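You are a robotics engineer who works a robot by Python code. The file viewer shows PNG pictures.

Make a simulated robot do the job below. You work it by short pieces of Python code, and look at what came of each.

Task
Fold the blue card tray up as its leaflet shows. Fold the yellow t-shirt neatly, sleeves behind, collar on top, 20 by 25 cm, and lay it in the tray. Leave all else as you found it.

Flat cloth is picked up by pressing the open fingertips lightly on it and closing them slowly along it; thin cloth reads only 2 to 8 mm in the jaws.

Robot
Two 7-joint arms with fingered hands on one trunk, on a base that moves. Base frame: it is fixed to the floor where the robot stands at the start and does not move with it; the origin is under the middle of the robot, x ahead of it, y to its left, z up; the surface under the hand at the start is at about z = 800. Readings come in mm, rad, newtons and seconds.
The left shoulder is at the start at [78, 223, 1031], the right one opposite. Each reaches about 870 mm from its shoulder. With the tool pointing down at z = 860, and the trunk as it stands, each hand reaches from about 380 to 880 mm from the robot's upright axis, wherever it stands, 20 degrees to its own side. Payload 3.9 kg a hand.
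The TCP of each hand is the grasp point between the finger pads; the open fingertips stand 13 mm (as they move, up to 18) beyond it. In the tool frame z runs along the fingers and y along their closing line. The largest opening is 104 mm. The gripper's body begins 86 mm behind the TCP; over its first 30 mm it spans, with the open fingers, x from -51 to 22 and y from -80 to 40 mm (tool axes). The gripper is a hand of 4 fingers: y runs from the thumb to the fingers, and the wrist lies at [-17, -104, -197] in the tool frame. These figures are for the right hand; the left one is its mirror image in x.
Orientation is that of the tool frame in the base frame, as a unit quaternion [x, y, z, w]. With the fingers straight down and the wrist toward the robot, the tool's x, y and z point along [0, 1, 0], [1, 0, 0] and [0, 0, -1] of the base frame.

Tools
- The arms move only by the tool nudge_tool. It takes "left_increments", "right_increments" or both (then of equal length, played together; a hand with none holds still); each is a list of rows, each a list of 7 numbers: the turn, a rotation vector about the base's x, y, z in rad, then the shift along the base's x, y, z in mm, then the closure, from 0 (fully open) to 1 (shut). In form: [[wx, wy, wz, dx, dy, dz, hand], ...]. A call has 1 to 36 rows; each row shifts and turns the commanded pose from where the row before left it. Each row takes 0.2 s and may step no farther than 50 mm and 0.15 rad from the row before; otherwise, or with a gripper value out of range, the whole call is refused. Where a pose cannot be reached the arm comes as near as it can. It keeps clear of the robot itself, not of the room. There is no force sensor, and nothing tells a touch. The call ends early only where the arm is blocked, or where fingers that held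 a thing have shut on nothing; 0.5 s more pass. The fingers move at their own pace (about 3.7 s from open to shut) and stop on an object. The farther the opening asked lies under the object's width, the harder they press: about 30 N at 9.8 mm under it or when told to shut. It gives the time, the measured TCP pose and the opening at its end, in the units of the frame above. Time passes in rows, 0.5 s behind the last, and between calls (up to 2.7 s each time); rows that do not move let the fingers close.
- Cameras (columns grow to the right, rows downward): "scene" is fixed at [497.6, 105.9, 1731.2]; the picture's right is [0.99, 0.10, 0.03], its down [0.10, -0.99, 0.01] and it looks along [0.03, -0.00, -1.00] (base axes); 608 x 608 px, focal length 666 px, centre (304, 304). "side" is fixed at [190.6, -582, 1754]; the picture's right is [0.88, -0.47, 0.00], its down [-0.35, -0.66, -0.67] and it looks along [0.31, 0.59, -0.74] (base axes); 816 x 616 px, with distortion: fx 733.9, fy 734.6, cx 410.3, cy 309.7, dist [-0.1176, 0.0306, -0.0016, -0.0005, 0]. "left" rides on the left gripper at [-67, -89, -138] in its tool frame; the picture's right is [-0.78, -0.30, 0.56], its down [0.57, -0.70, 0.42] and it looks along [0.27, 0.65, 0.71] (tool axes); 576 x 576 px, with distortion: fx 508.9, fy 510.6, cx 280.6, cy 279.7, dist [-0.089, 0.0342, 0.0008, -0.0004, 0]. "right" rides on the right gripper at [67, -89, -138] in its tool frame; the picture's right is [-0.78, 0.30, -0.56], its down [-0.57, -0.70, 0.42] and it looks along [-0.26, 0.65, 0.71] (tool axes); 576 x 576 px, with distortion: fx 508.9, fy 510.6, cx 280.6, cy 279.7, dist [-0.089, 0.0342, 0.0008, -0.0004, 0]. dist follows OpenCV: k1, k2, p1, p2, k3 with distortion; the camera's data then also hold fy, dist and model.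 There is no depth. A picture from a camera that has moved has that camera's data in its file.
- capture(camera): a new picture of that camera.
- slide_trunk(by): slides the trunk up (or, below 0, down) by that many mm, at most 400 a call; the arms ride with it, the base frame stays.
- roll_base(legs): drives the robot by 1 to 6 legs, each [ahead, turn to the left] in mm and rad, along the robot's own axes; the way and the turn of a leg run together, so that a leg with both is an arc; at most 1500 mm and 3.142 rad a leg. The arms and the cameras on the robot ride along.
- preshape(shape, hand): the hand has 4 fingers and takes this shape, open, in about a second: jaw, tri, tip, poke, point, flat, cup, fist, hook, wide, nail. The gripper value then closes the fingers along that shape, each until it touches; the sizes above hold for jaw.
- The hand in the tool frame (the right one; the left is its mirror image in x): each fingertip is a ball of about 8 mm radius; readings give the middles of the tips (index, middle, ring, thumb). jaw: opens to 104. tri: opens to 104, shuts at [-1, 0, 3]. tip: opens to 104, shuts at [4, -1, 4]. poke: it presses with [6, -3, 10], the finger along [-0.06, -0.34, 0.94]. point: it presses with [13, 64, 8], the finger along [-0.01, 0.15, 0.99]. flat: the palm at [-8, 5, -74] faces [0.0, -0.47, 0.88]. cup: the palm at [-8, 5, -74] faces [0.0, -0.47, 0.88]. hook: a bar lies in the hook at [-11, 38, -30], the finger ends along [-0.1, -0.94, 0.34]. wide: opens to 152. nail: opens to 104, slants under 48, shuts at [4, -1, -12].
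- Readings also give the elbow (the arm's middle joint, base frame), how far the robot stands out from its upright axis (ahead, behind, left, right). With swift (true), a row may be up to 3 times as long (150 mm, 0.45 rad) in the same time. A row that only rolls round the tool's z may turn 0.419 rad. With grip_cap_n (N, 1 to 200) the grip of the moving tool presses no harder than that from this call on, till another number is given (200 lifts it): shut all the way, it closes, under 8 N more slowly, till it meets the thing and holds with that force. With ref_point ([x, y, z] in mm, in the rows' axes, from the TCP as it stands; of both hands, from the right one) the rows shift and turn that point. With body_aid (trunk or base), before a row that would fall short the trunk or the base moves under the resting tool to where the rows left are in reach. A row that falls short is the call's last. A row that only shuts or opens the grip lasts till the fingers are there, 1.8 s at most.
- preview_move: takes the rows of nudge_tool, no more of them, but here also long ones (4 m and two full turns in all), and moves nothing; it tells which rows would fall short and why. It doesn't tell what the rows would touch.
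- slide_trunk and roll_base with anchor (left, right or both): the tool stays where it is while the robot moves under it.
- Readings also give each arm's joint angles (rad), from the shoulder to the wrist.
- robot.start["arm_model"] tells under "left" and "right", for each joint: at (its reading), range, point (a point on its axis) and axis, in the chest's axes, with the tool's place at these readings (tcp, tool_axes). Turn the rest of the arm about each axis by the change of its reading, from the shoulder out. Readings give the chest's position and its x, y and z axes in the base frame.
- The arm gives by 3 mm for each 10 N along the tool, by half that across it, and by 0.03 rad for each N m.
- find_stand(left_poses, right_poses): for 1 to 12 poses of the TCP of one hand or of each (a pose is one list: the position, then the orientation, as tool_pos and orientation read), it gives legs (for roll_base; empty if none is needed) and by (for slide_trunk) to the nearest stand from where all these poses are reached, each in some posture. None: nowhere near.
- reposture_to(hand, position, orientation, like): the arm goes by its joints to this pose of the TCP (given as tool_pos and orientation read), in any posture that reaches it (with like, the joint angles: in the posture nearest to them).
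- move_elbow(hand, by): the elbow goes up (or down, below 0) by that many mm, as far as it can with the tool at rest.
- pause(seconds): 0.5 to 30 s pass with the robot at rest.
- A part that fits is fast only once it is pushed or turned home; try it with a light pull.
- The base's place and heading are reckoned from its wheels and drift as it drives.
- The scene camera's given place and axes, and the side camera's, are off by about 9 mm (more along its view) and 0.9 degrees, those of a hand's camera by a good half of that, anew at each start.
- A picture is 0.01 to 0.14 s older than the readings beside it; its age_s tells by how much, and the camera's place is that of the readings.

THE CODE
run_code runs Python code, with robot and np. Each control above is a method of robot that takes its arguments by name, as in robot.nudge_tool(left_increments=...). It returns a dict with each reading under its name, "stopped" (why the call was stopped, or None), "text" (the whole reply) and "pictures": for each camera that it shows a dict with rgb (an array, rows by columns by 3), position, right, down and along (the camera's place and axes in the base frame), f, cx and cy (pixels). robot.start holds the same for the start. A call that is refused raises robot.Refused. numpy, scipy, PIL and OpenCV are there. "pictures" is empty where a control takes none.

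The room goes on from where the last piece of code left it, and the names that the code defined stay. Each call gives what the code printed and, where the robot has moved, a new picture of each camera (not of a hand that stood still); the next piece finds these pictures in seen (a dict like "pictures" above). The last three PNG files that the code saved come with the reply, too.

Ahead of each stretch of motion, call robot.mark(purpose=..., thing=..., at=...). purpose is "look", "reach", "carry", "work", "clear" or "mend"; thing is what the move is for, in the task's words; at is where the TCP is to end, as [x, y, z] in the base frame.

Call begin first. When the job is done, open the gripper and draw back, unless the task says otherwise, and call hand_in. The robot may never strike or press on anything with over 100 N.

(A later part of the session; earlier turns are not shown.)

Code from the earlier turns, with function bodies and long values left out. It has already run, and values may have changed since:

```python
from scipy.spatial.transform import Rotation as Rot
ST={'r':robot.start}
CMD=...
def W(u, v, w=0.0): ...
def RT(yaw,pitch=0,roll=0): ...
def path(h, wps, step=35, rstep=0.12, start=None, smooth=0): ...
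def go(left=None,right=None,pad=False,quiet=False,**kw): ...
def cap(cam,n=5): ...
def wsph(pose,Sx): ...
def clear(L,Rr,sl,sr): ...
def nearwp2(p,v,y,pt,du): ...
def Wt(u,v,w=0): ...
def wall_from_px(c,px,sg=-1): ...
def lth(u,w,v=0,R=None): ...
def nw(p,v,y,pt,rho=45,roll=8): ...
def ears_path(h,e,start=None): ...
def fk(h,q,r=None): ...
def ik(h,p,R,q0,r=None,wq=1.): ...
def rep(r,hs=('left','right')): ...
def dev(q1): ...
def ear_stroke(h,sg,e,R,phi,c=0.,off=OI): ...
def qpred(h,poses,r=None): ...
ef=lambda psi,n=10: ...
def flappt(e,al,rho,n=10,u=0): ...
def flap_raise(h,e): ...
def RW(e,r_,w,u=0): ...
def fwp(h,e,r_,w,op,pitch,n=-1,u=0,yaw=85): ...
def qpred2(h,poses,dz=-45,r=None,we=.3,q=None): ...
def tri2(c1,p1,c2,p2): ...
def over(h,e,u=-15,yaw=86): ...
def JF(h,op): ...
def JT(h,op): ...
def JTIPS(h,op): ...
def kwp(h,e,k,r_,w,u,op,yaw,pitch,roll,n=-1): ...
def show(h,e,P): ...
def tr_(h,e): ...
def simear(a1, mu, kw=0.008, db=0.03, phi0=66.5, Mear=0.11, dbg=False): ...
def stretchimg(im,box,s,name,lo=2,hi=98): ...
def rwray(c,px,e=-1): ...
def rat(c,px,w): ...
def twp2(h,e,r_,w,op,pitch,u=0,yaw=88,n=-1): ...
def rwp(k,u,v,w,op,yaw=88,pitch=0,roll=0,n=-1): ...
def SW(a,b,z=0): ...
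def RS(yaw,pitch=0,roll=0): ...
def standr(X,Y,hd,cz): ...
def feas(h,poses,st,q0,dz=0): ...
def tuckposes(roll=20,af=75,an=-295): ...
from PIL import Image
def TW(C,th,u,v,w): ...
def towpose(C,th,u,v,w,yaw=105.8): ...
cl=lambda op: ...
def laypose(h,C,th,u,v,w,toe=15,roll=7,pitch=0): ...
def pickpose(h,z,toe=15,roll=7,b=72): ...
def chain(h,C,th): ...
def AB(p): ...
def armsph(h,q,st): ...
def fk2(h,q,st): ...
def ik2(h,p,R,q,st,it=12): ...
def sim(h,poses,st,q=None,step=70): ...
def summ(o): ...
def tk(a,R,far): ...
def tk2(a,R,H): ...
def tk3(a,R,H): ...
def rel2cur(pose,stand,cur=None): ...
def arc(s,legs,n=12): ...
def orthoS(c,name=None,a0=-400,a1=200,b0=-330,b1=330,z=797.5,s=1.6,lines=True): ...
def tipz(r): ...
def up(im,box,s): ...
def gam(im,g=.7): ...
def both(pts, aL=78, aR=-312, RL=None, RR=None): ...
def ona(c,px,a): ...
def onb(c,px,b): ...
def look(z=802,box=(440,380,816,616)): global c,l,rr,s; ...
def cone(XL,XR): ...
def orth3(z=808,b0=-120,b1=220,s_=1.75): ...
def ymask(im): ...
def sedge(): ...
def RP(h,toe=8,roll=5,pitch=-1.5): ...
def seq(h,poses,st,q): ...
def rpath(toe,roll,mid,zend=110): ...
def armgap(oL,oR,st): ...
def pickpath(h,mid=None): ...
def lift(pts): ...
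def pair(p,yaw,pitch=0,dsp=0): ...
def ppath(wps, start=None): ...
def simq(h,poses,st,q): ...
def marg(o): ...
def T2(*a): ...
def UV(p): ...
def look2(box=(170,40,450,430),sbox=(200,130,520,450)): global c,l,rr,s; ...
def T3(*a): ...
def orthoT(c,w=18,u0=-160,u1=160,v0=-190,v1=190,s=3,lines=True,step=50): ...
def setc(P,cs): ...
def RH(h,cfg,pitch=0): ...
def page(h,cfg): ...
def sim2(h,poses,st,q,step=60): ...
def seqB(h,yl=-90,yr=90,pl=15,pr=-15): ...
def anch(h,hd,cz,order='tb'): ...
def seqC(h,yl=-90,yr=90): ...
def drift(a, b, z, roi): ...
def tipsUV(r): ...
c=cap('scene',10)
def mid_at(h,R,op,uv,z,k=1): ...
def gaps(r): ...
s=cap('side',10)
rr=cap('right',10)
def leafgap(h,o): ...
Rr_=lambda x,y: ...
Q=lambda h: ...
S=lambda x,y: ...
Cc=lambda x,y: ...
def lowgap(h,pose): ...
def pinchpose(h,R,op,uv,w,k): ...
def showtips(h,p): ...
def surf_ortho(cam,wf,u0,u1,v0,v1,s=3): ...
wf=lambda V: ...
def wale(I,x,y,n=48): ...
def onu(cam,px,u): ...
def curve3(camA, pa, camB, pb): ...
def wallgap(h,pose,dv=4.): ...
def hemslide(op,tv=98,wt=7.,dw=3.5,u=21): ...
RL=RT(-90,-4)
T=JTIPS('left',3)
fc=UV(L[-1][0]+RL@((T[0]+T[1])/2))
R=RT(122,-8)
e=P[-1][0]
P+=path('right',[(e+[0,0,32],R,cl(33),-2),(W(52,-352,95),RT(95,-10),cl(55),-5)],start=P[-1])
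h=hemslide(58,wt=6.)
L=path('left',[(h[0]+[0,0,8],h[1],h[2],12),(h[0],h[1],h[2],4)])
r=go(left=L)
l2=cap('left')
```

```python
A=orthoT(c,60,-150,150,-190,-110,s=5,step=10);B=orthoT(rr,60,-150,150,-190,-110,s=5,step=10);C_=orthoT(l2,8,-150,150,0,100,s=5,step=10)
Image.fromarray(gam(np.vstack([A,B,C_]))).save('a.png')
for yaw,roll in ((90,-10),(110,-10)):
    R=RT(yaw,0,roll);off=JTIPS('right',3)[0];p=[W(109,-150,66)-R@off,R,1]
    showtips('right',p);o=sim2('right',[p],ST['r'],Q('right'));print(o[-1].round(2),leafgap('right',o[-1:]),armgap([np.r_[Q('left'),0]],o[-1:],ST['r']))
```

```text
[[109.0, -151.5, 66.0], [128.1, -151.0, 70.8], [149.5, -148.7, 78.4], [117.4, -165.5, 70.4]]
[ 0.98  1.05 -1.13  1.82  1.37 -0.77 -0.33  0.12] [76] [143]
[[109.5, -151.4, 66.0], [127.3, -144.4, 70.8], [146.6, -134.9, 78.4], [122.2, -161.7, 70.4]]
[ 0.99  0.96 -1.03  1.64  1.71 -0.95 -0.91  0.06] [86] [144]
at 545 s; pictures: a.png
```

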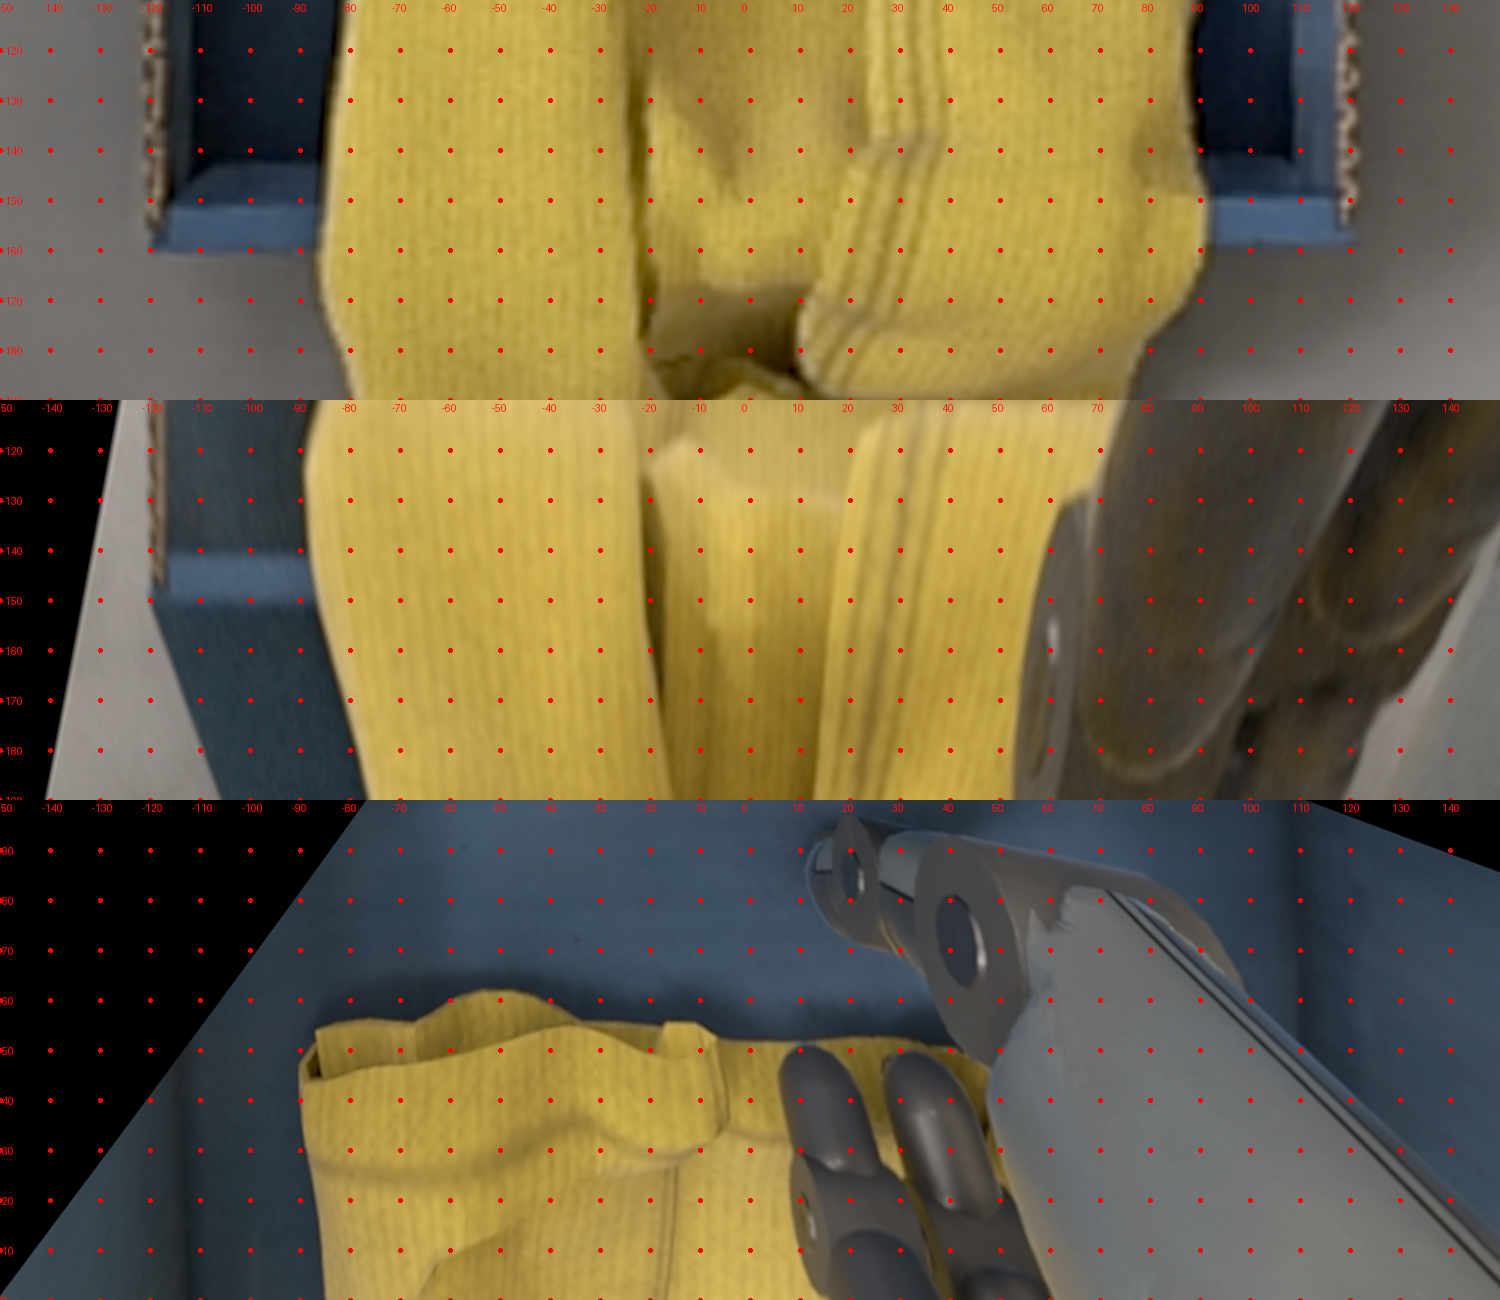

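```python
RL=RT(-90,-2.5)
p0=pinchpose('left',RL,40,(17,35),12.7,'mid');showtips('left',p0)
L=path('left',[(CMD['left'][0]+[0,0,15],None,None,-2),(p0[0]+[0,0,14],RL,cl(40),-5),(p0[0],RL,cl(40),-3)])
R=RT(100,-3,-3);pr_=[W(110,-149,71)-R@JTIPS('right',12)[0],R,cl(12)];showtips('right',pr_)
P=path('right',[(pr_[0]+W(-4,-25,40)-W(0,0,0),R,cl(18),-7),(pr_[0]+[0,0,9],R,cl(12),-2),(pr_[0],R,cl(12),-1)],smooth=1)
for op in (36,32,28,24,20,16,12,8,4,0,0,0): L.append([p0[0],RL,cl(op)])
o=simq('right',P,ST['r'],Q('right'));print(o[-1].round(2),o[:,7].max(),min(leafgap('right',o)))
robot.mark(purpose='mend',thing='yellow t-shirt: pinch the hem, tray steadied',at=p0[0].round().tolist())
r=go(left=L,right=P,pad=True);tipsUV(r);gaps(r)
look2((150,140,450,560),(300,220,600,560))
```

```text
[[7.6, 8.1, 12.1], [27.2, 7.6, 13.5], [49.6, 5.5, 17.4], [16.6, 62.1, 12.6]]
[[110.0, -149.0, 71.0], [129.1, -145.2, 73.4], [150.6, -139.4, 78.5], [123.2, -173.2, 73.0]]
[ 1.    0.99 -1.04  1.62  1.77 -0.92 -0.76  0.  ] 0.0023424296166105196 79
left [535.8, 162.3, 814.7] err [-1.4 -1.3  1. ] [-0.    -0.005  0.002] open 0.0 q [1.28, 0.79, -1.45, 1.24, 2.29, -1.13, -1.52] elbow [215.0, 265.0, 1145.9]
right [665.7, -19.0, 871.6] err [-0.3 -1.9 -2. ] [ 0.004  0.001 -0.002] open 11.3 q [0.98, 0.99, -1.03, 1.62, 1.76, -0.92, -0.76] elbow [529.0, -427.0, 1114.0]
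t 550.8 stopped None chest [72.5, -204.8, 1171.1] []
left tips u,v,z [[7.9, 24.9, 810.0], [26.0, 26.2, 811.5], [44.6, 31.4, 815.0], [15.0, 36.0, 811.6]]
right tips u,v,z [[110.3, -149.9, 866.3], [128.6, -146.5, 868.9], [148.1, -143.2, 874.1], [122.0, -176.6, 867.9]]
left gaps [-2.7 -1.3] 0.0
right gaps [13.1 14.8] 11.3
at 551 s; pictures: scene, right, left, side, a.png, b.png
```

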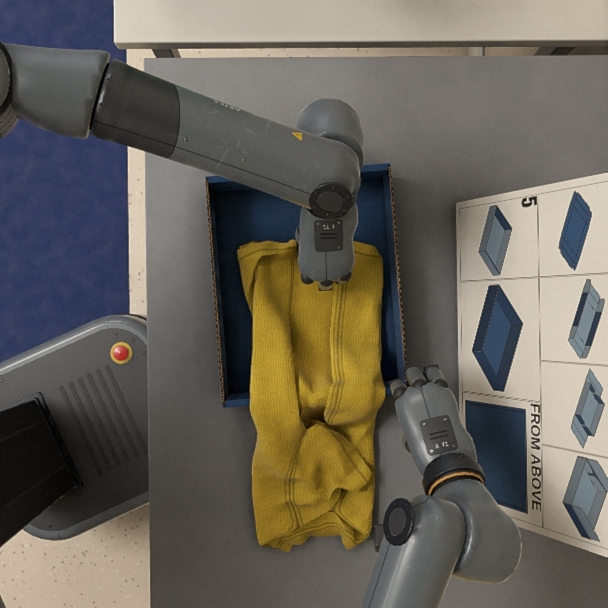

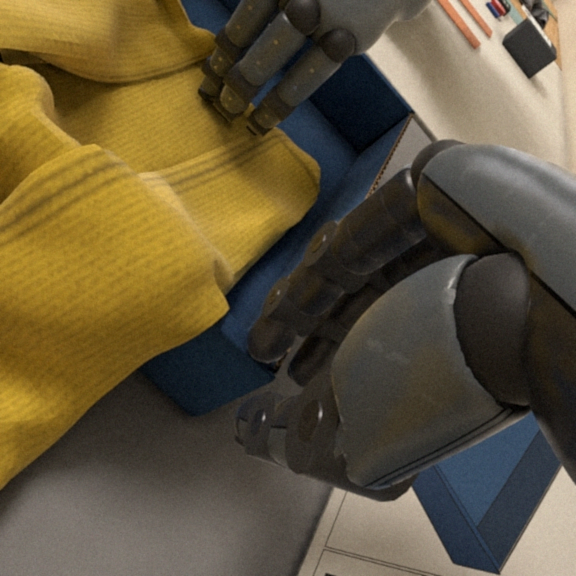

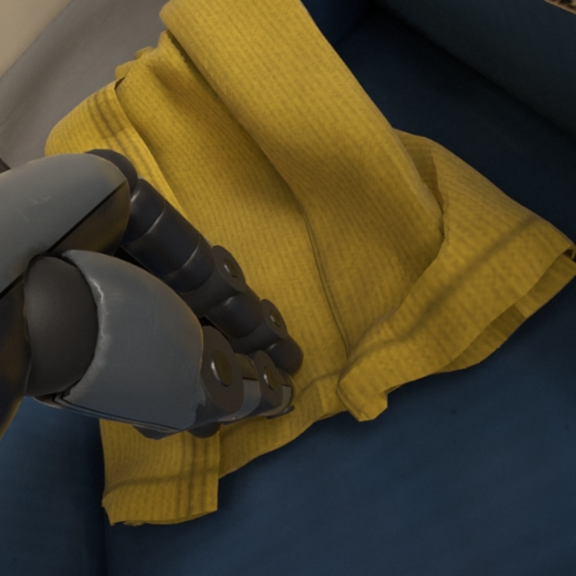

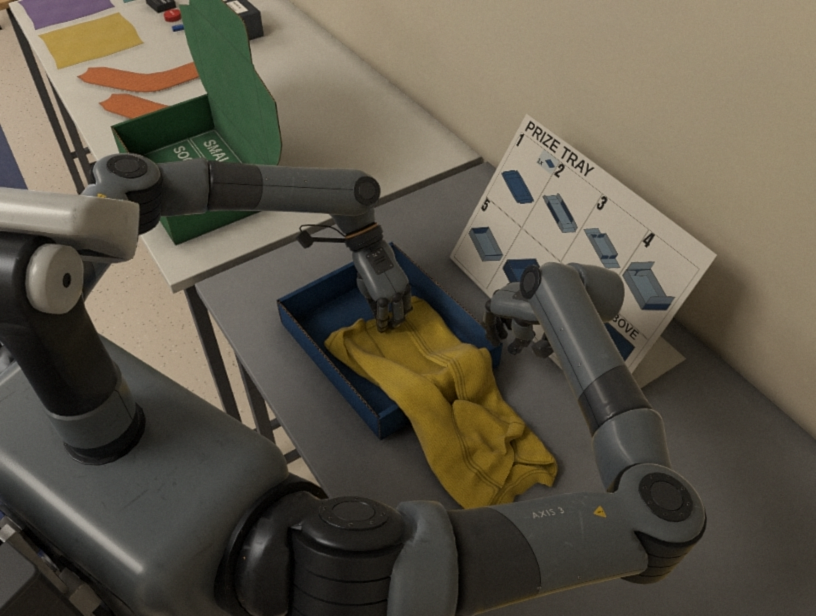

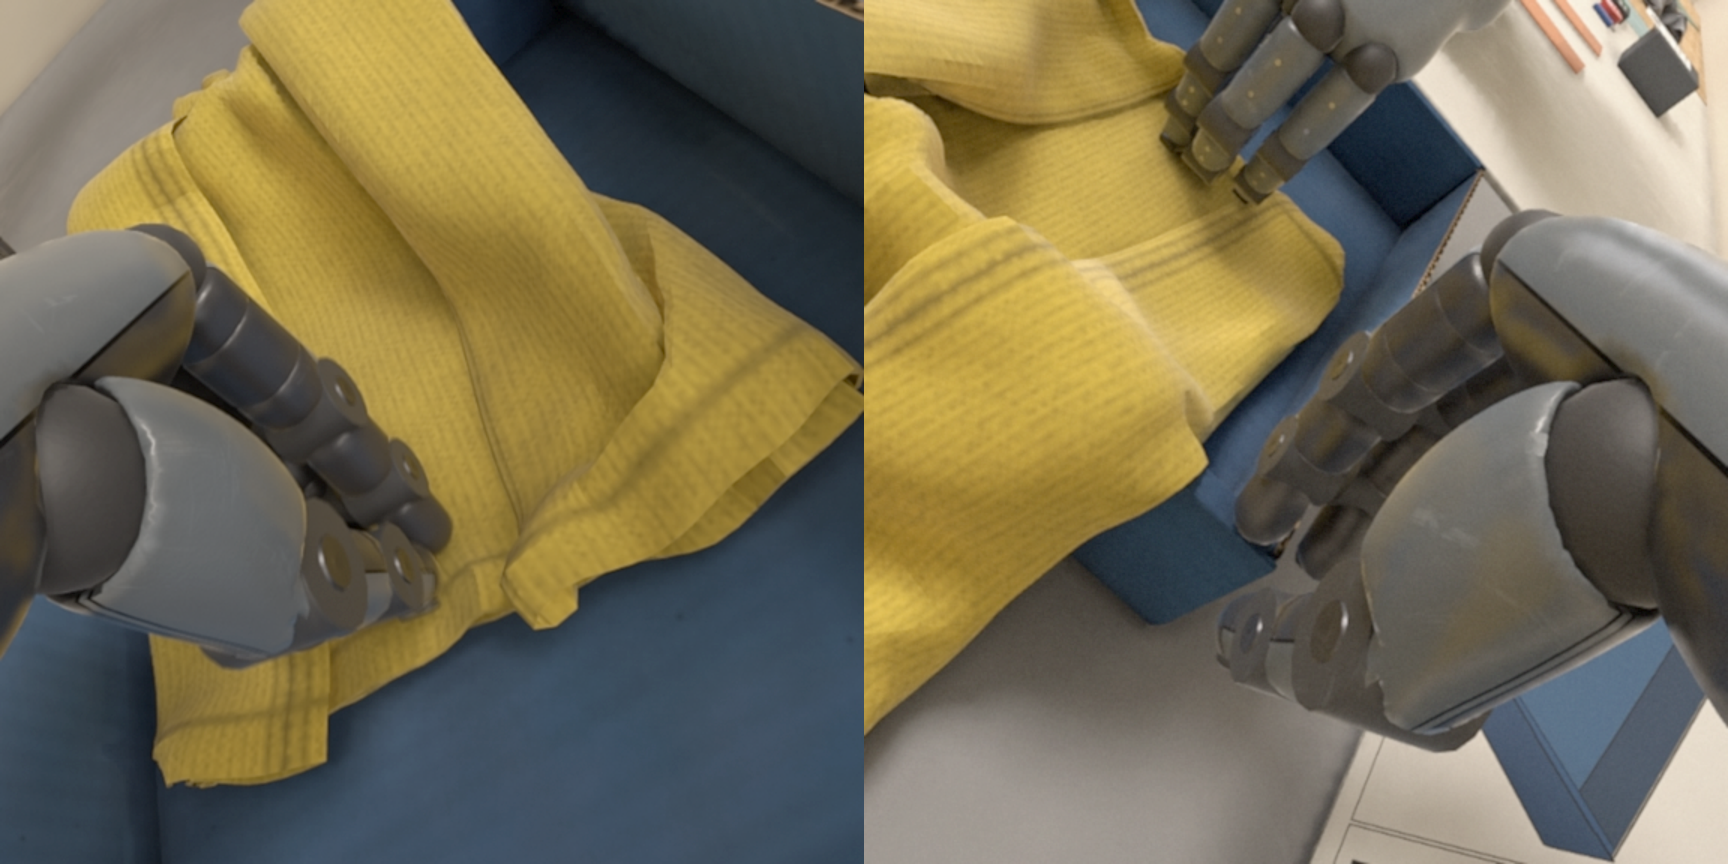

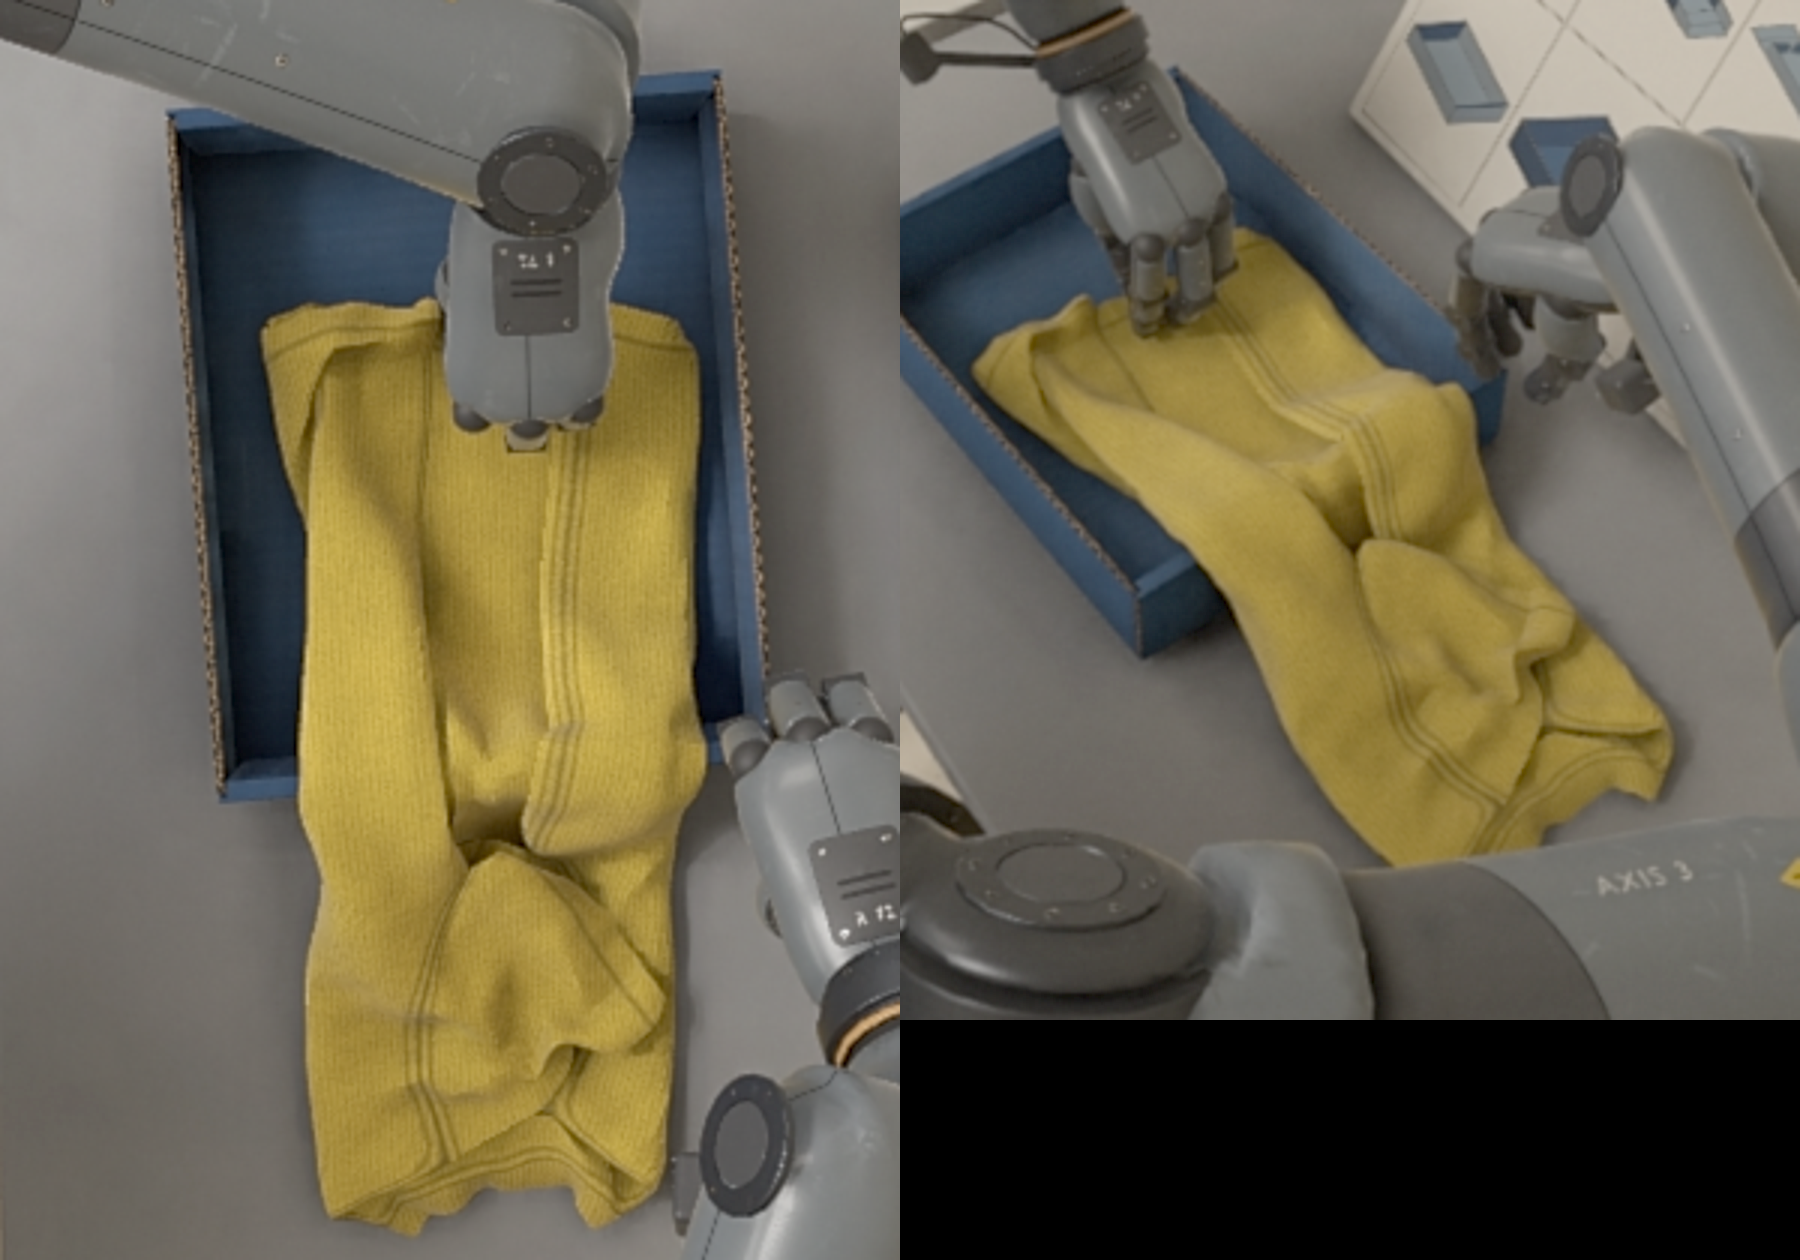

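```python
p1=pinchpose('left',RL,36,(17,33),8.7,'mid');showtips('left',p1)
L=path('left',[(p0[0]+W(0,-2,5)-W(0,0,0),RL,cl(36),-7),(p1[0],RL,cl(36),-2)])
P=path('right',[(pr_[0]+[0,0,-2],None,None,-2)])
robot.mark(purpose='mend',thing='yellow t-shirt: pinch the hem, tray steadied',at=p1[0].round().tolist())
r=go(left=L,right=P,pad=True);tipsUV(r)
```

```text
[[7.6, 8.1, 8.0], [27.2, 7.6, 9.4], [49.6, 5.5, 13.3], [16.6, 58.1, 8.7]]
left [535.9, 159.6, 813.6] err [-1.6 -2.   3.9] [ 0.002 -0.007 -0.   ] open 34.7 q [1.27, 0.79, -1.44, 1.24, 2.28, -1.12, -1.51] elbow [215.0, 264.9, 1145.1]
right [665.7, -19.1, 871.3] err [-0.3 -2.  -0.3] [ 0.005 -0.001 -0.002] open 12.2 q [0.98, 0.99, -1.03, 1.62, 1.76, -0.92, -0.76] elbow [528.0, -426.9, 1113.0]
t 554.5 stopped None chest [72.0, -205.4, 1171.1] []
left tips u,v,z [[5.8, 5.4, 811.2], [25.8, 4.8, 810.5], [47.4, 5.4, 814.2], [15.2, 58.1, 809.3]]
right tips u,v,z [[110.3, -150.0, 867.8], [128.6, -146.6, 868.6], [148.0, -143.3, 873.9], [122.0, -176.7, 867.6]]
at 554 s; pictures: scene, left, side
```

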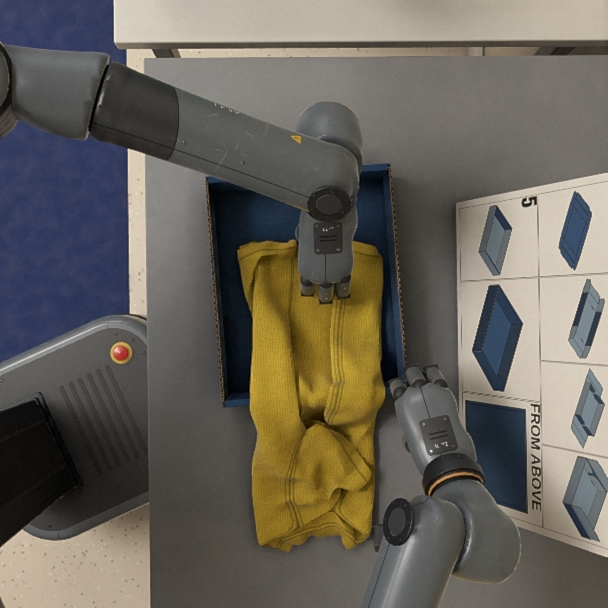

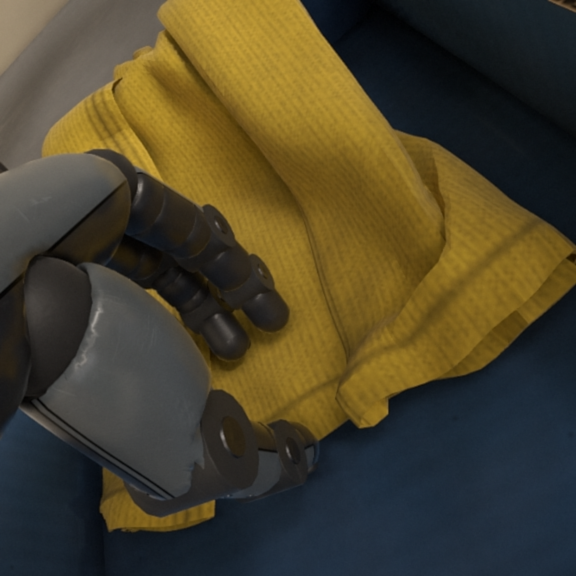

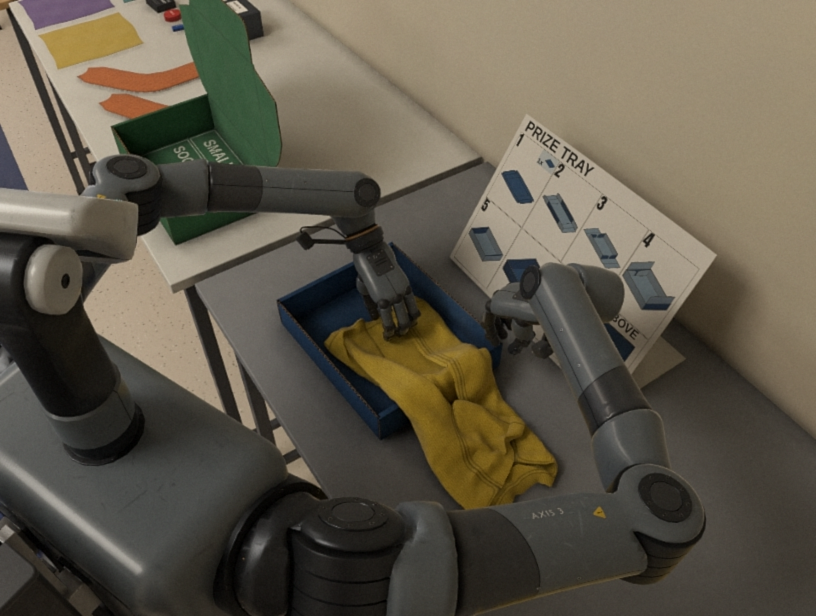

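```python
L=[[p1[0]+[0,0,.5],RL,cl(op)] for op in (32,28,24,20,16,12,8,4,0,0,0)]
r=go(left=L);tipsUV(r);gaps(r)
look2((150,140,450,560),(300,220,600,560))
```

```text
left [535.5, 159.6, 813.1] err [-2.  -2.   2.9] [-0.    -0.005  0.002] open 3.4 q [1.27, 0.79, -1.44, 1.24, 2.28, -1.12, -1.51] elbow [215.1, 264.9, 1144.0]
t 557.5 stopped None chest [72.2, -205.3, 1171.0] []
left tips u,v,z [[6.1, 22.7, 810.3], [25.5, 22.8, 811.0], [44.5, 26.7, 812.5], [15.5, 35.7, 812.3]]
right tips u,v,z [[110.3, -149.9, 867.9], [128.6, -146.5, 868.7], [148.1, -143.3, 874.0], [122.0, -176.6, 867.7]]
left gaps [0.2 0.4] 3.4
right gaps [13.1 14.8] 11.9
at 558 s; pictures: scene, left, side, a.png, b.png
```

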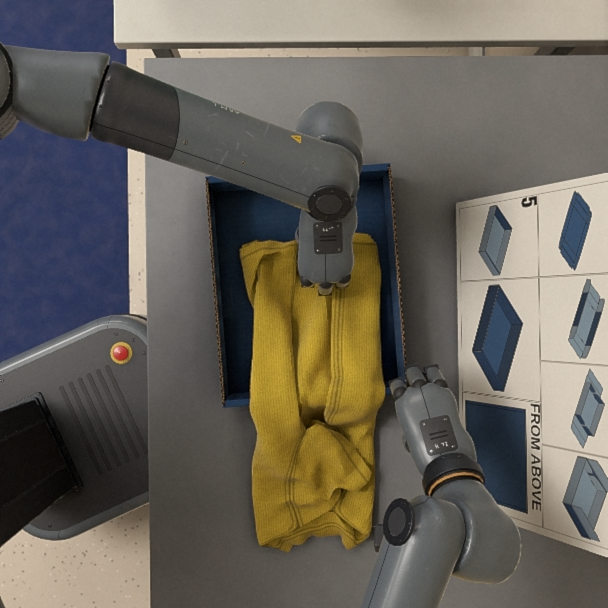

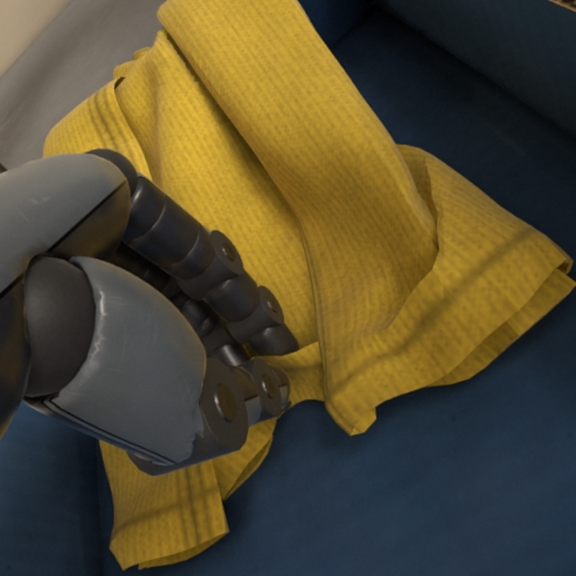

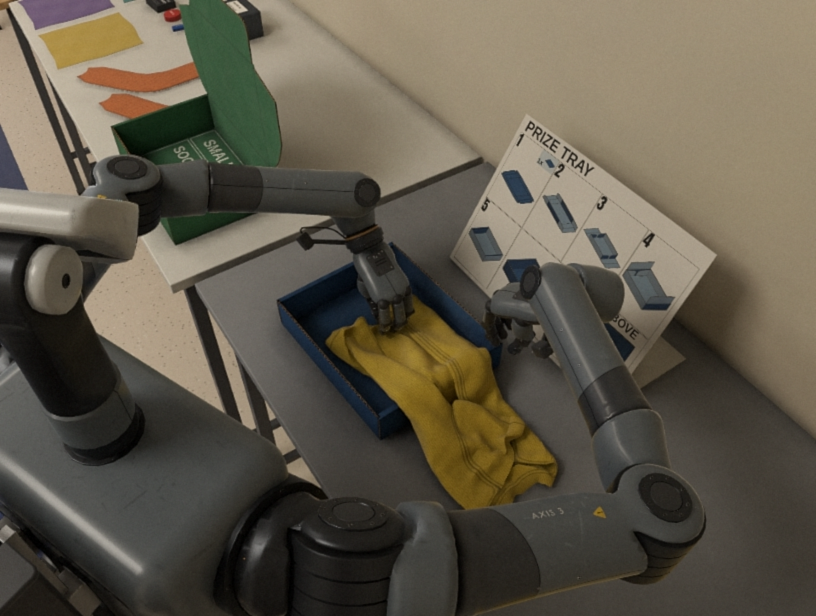

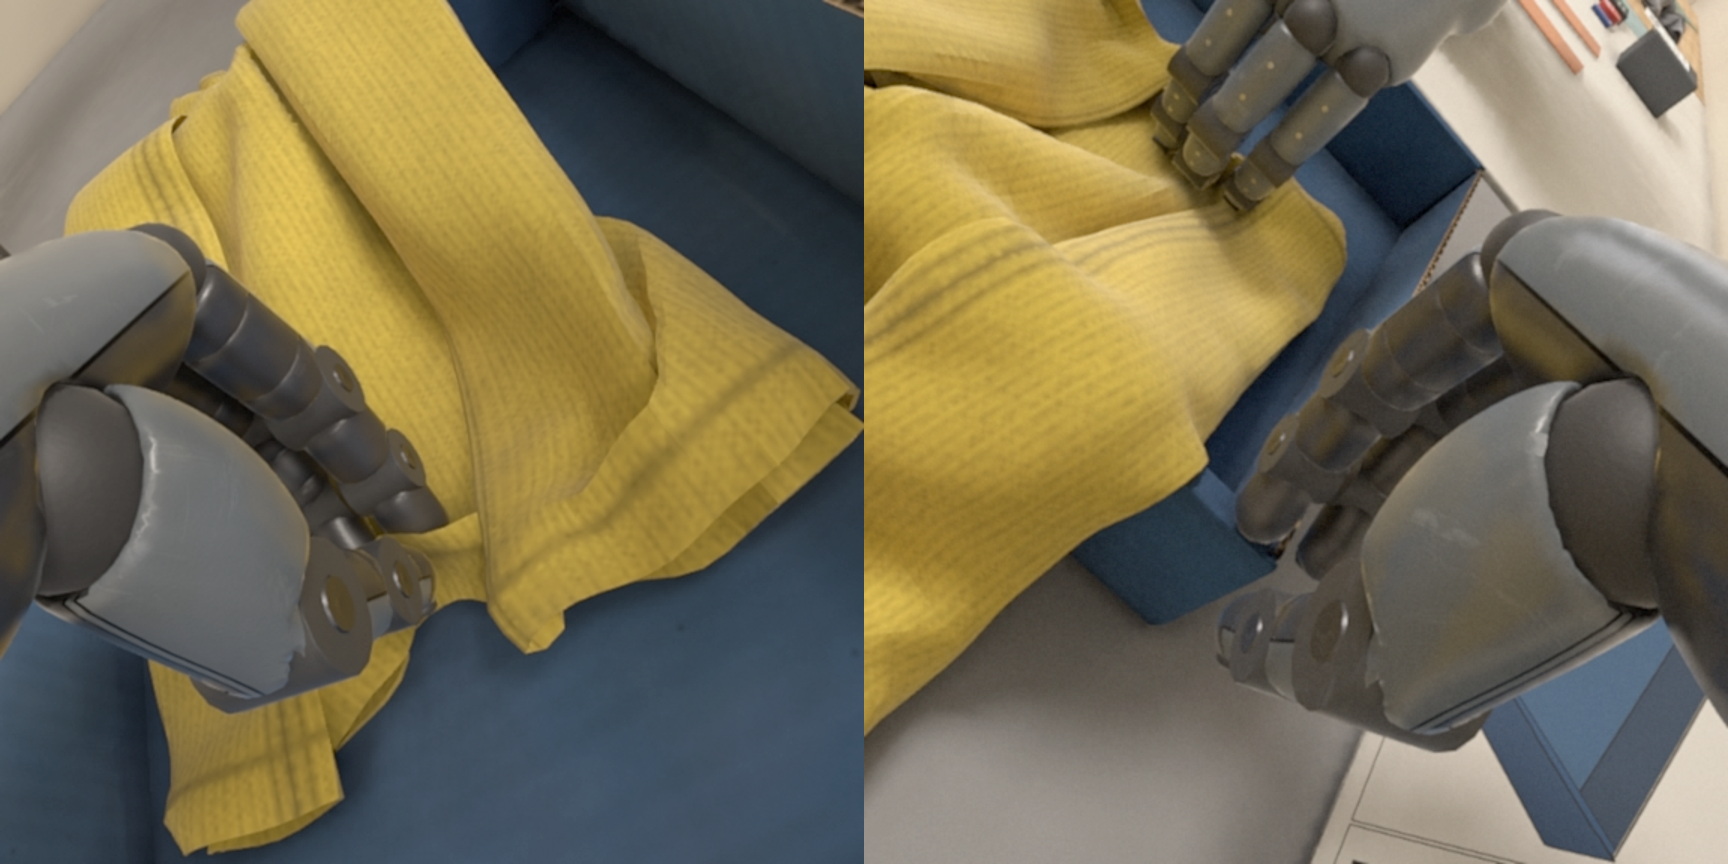

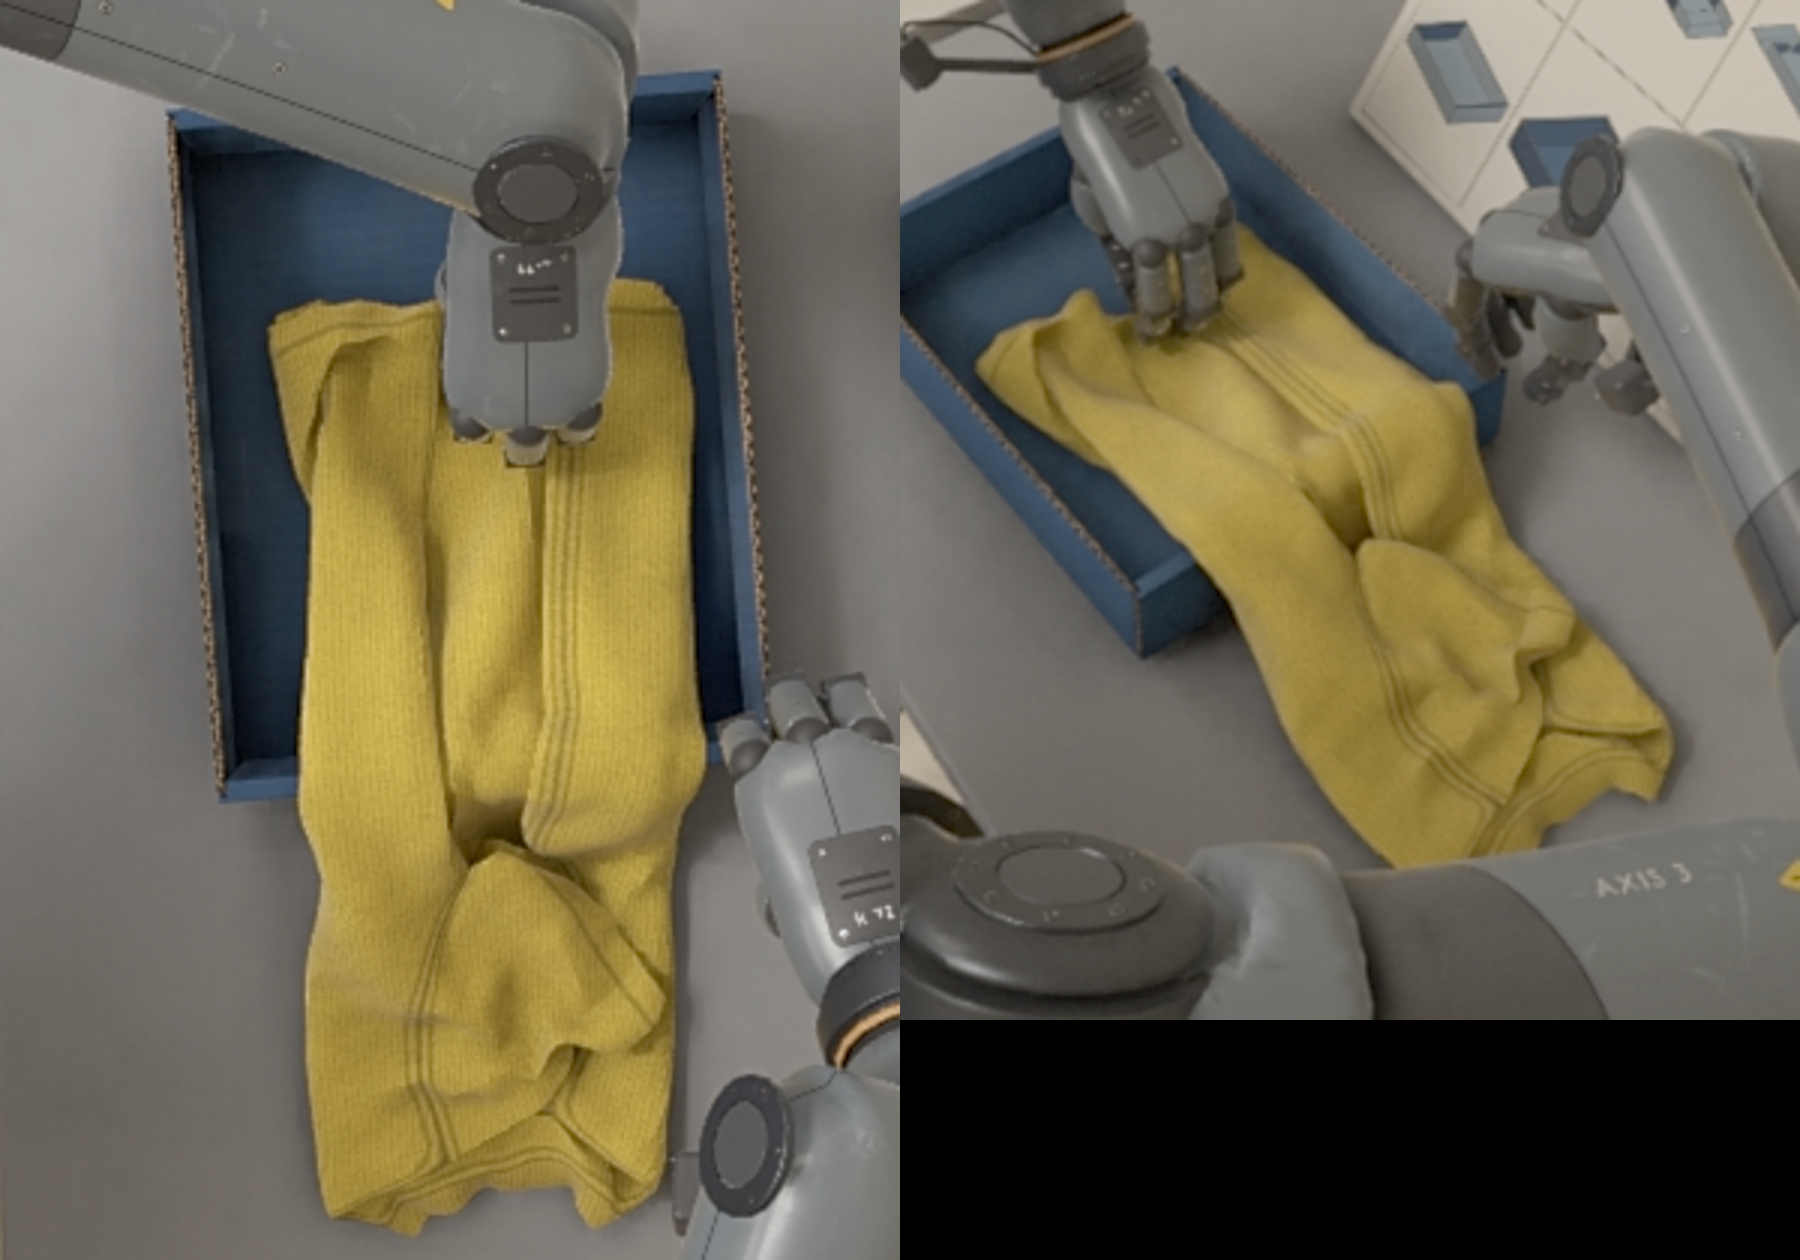

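```python
L=path('left',[(W(15,42,22),RL,1,5),(W(13,70,22),RL,1,7),(W(13,62,17),RL,1,5)])
robot.mark(purpose='mend',thing='yellow t-shirt: draw the hem forward in the tray',at=W(13,62,17).round().tolist())
r=go(left=L);tipsUV(r);gaps(r)
look2((150,140,450,560),(300,220,600,560))
Image.fromarray(gam(orthoT(c,20,-190,150,-400,150,s=2.6,step=20))).save('c.png')
```

```text
left [528.5, 187.9, 816.3] err [-1.7 -1.7  1.9] [-0.    -0.005 -0.   ] open 0.9 q [1.26, 0.82, -1.43, 1.2, 2.3, -1.17, -1.56] elbow [207.9, 269.1, 1145.9]
t 560.0 stopped None chest [72.5, -205.1, 1170.9] []
left tips u,v,z [[2.8, 51.7, 813.5], [21.9, 51.4, 812.7], [40.9, 58.5, 815.2], [12.4, 65.0, 814.2]]
right tips u,v,z [[110.4, -149.7, 867.6], [128.6, -146.3, 868.4], [148.1, -143.1, 873.7], [122.0, -176.4, 867.4]]
left gaps [0.4 0.7] 0.9
right gaps [13.1 14.8] 12.4
at 560 s; pictures: scene, left, side, a.png, b.png, c.png
```

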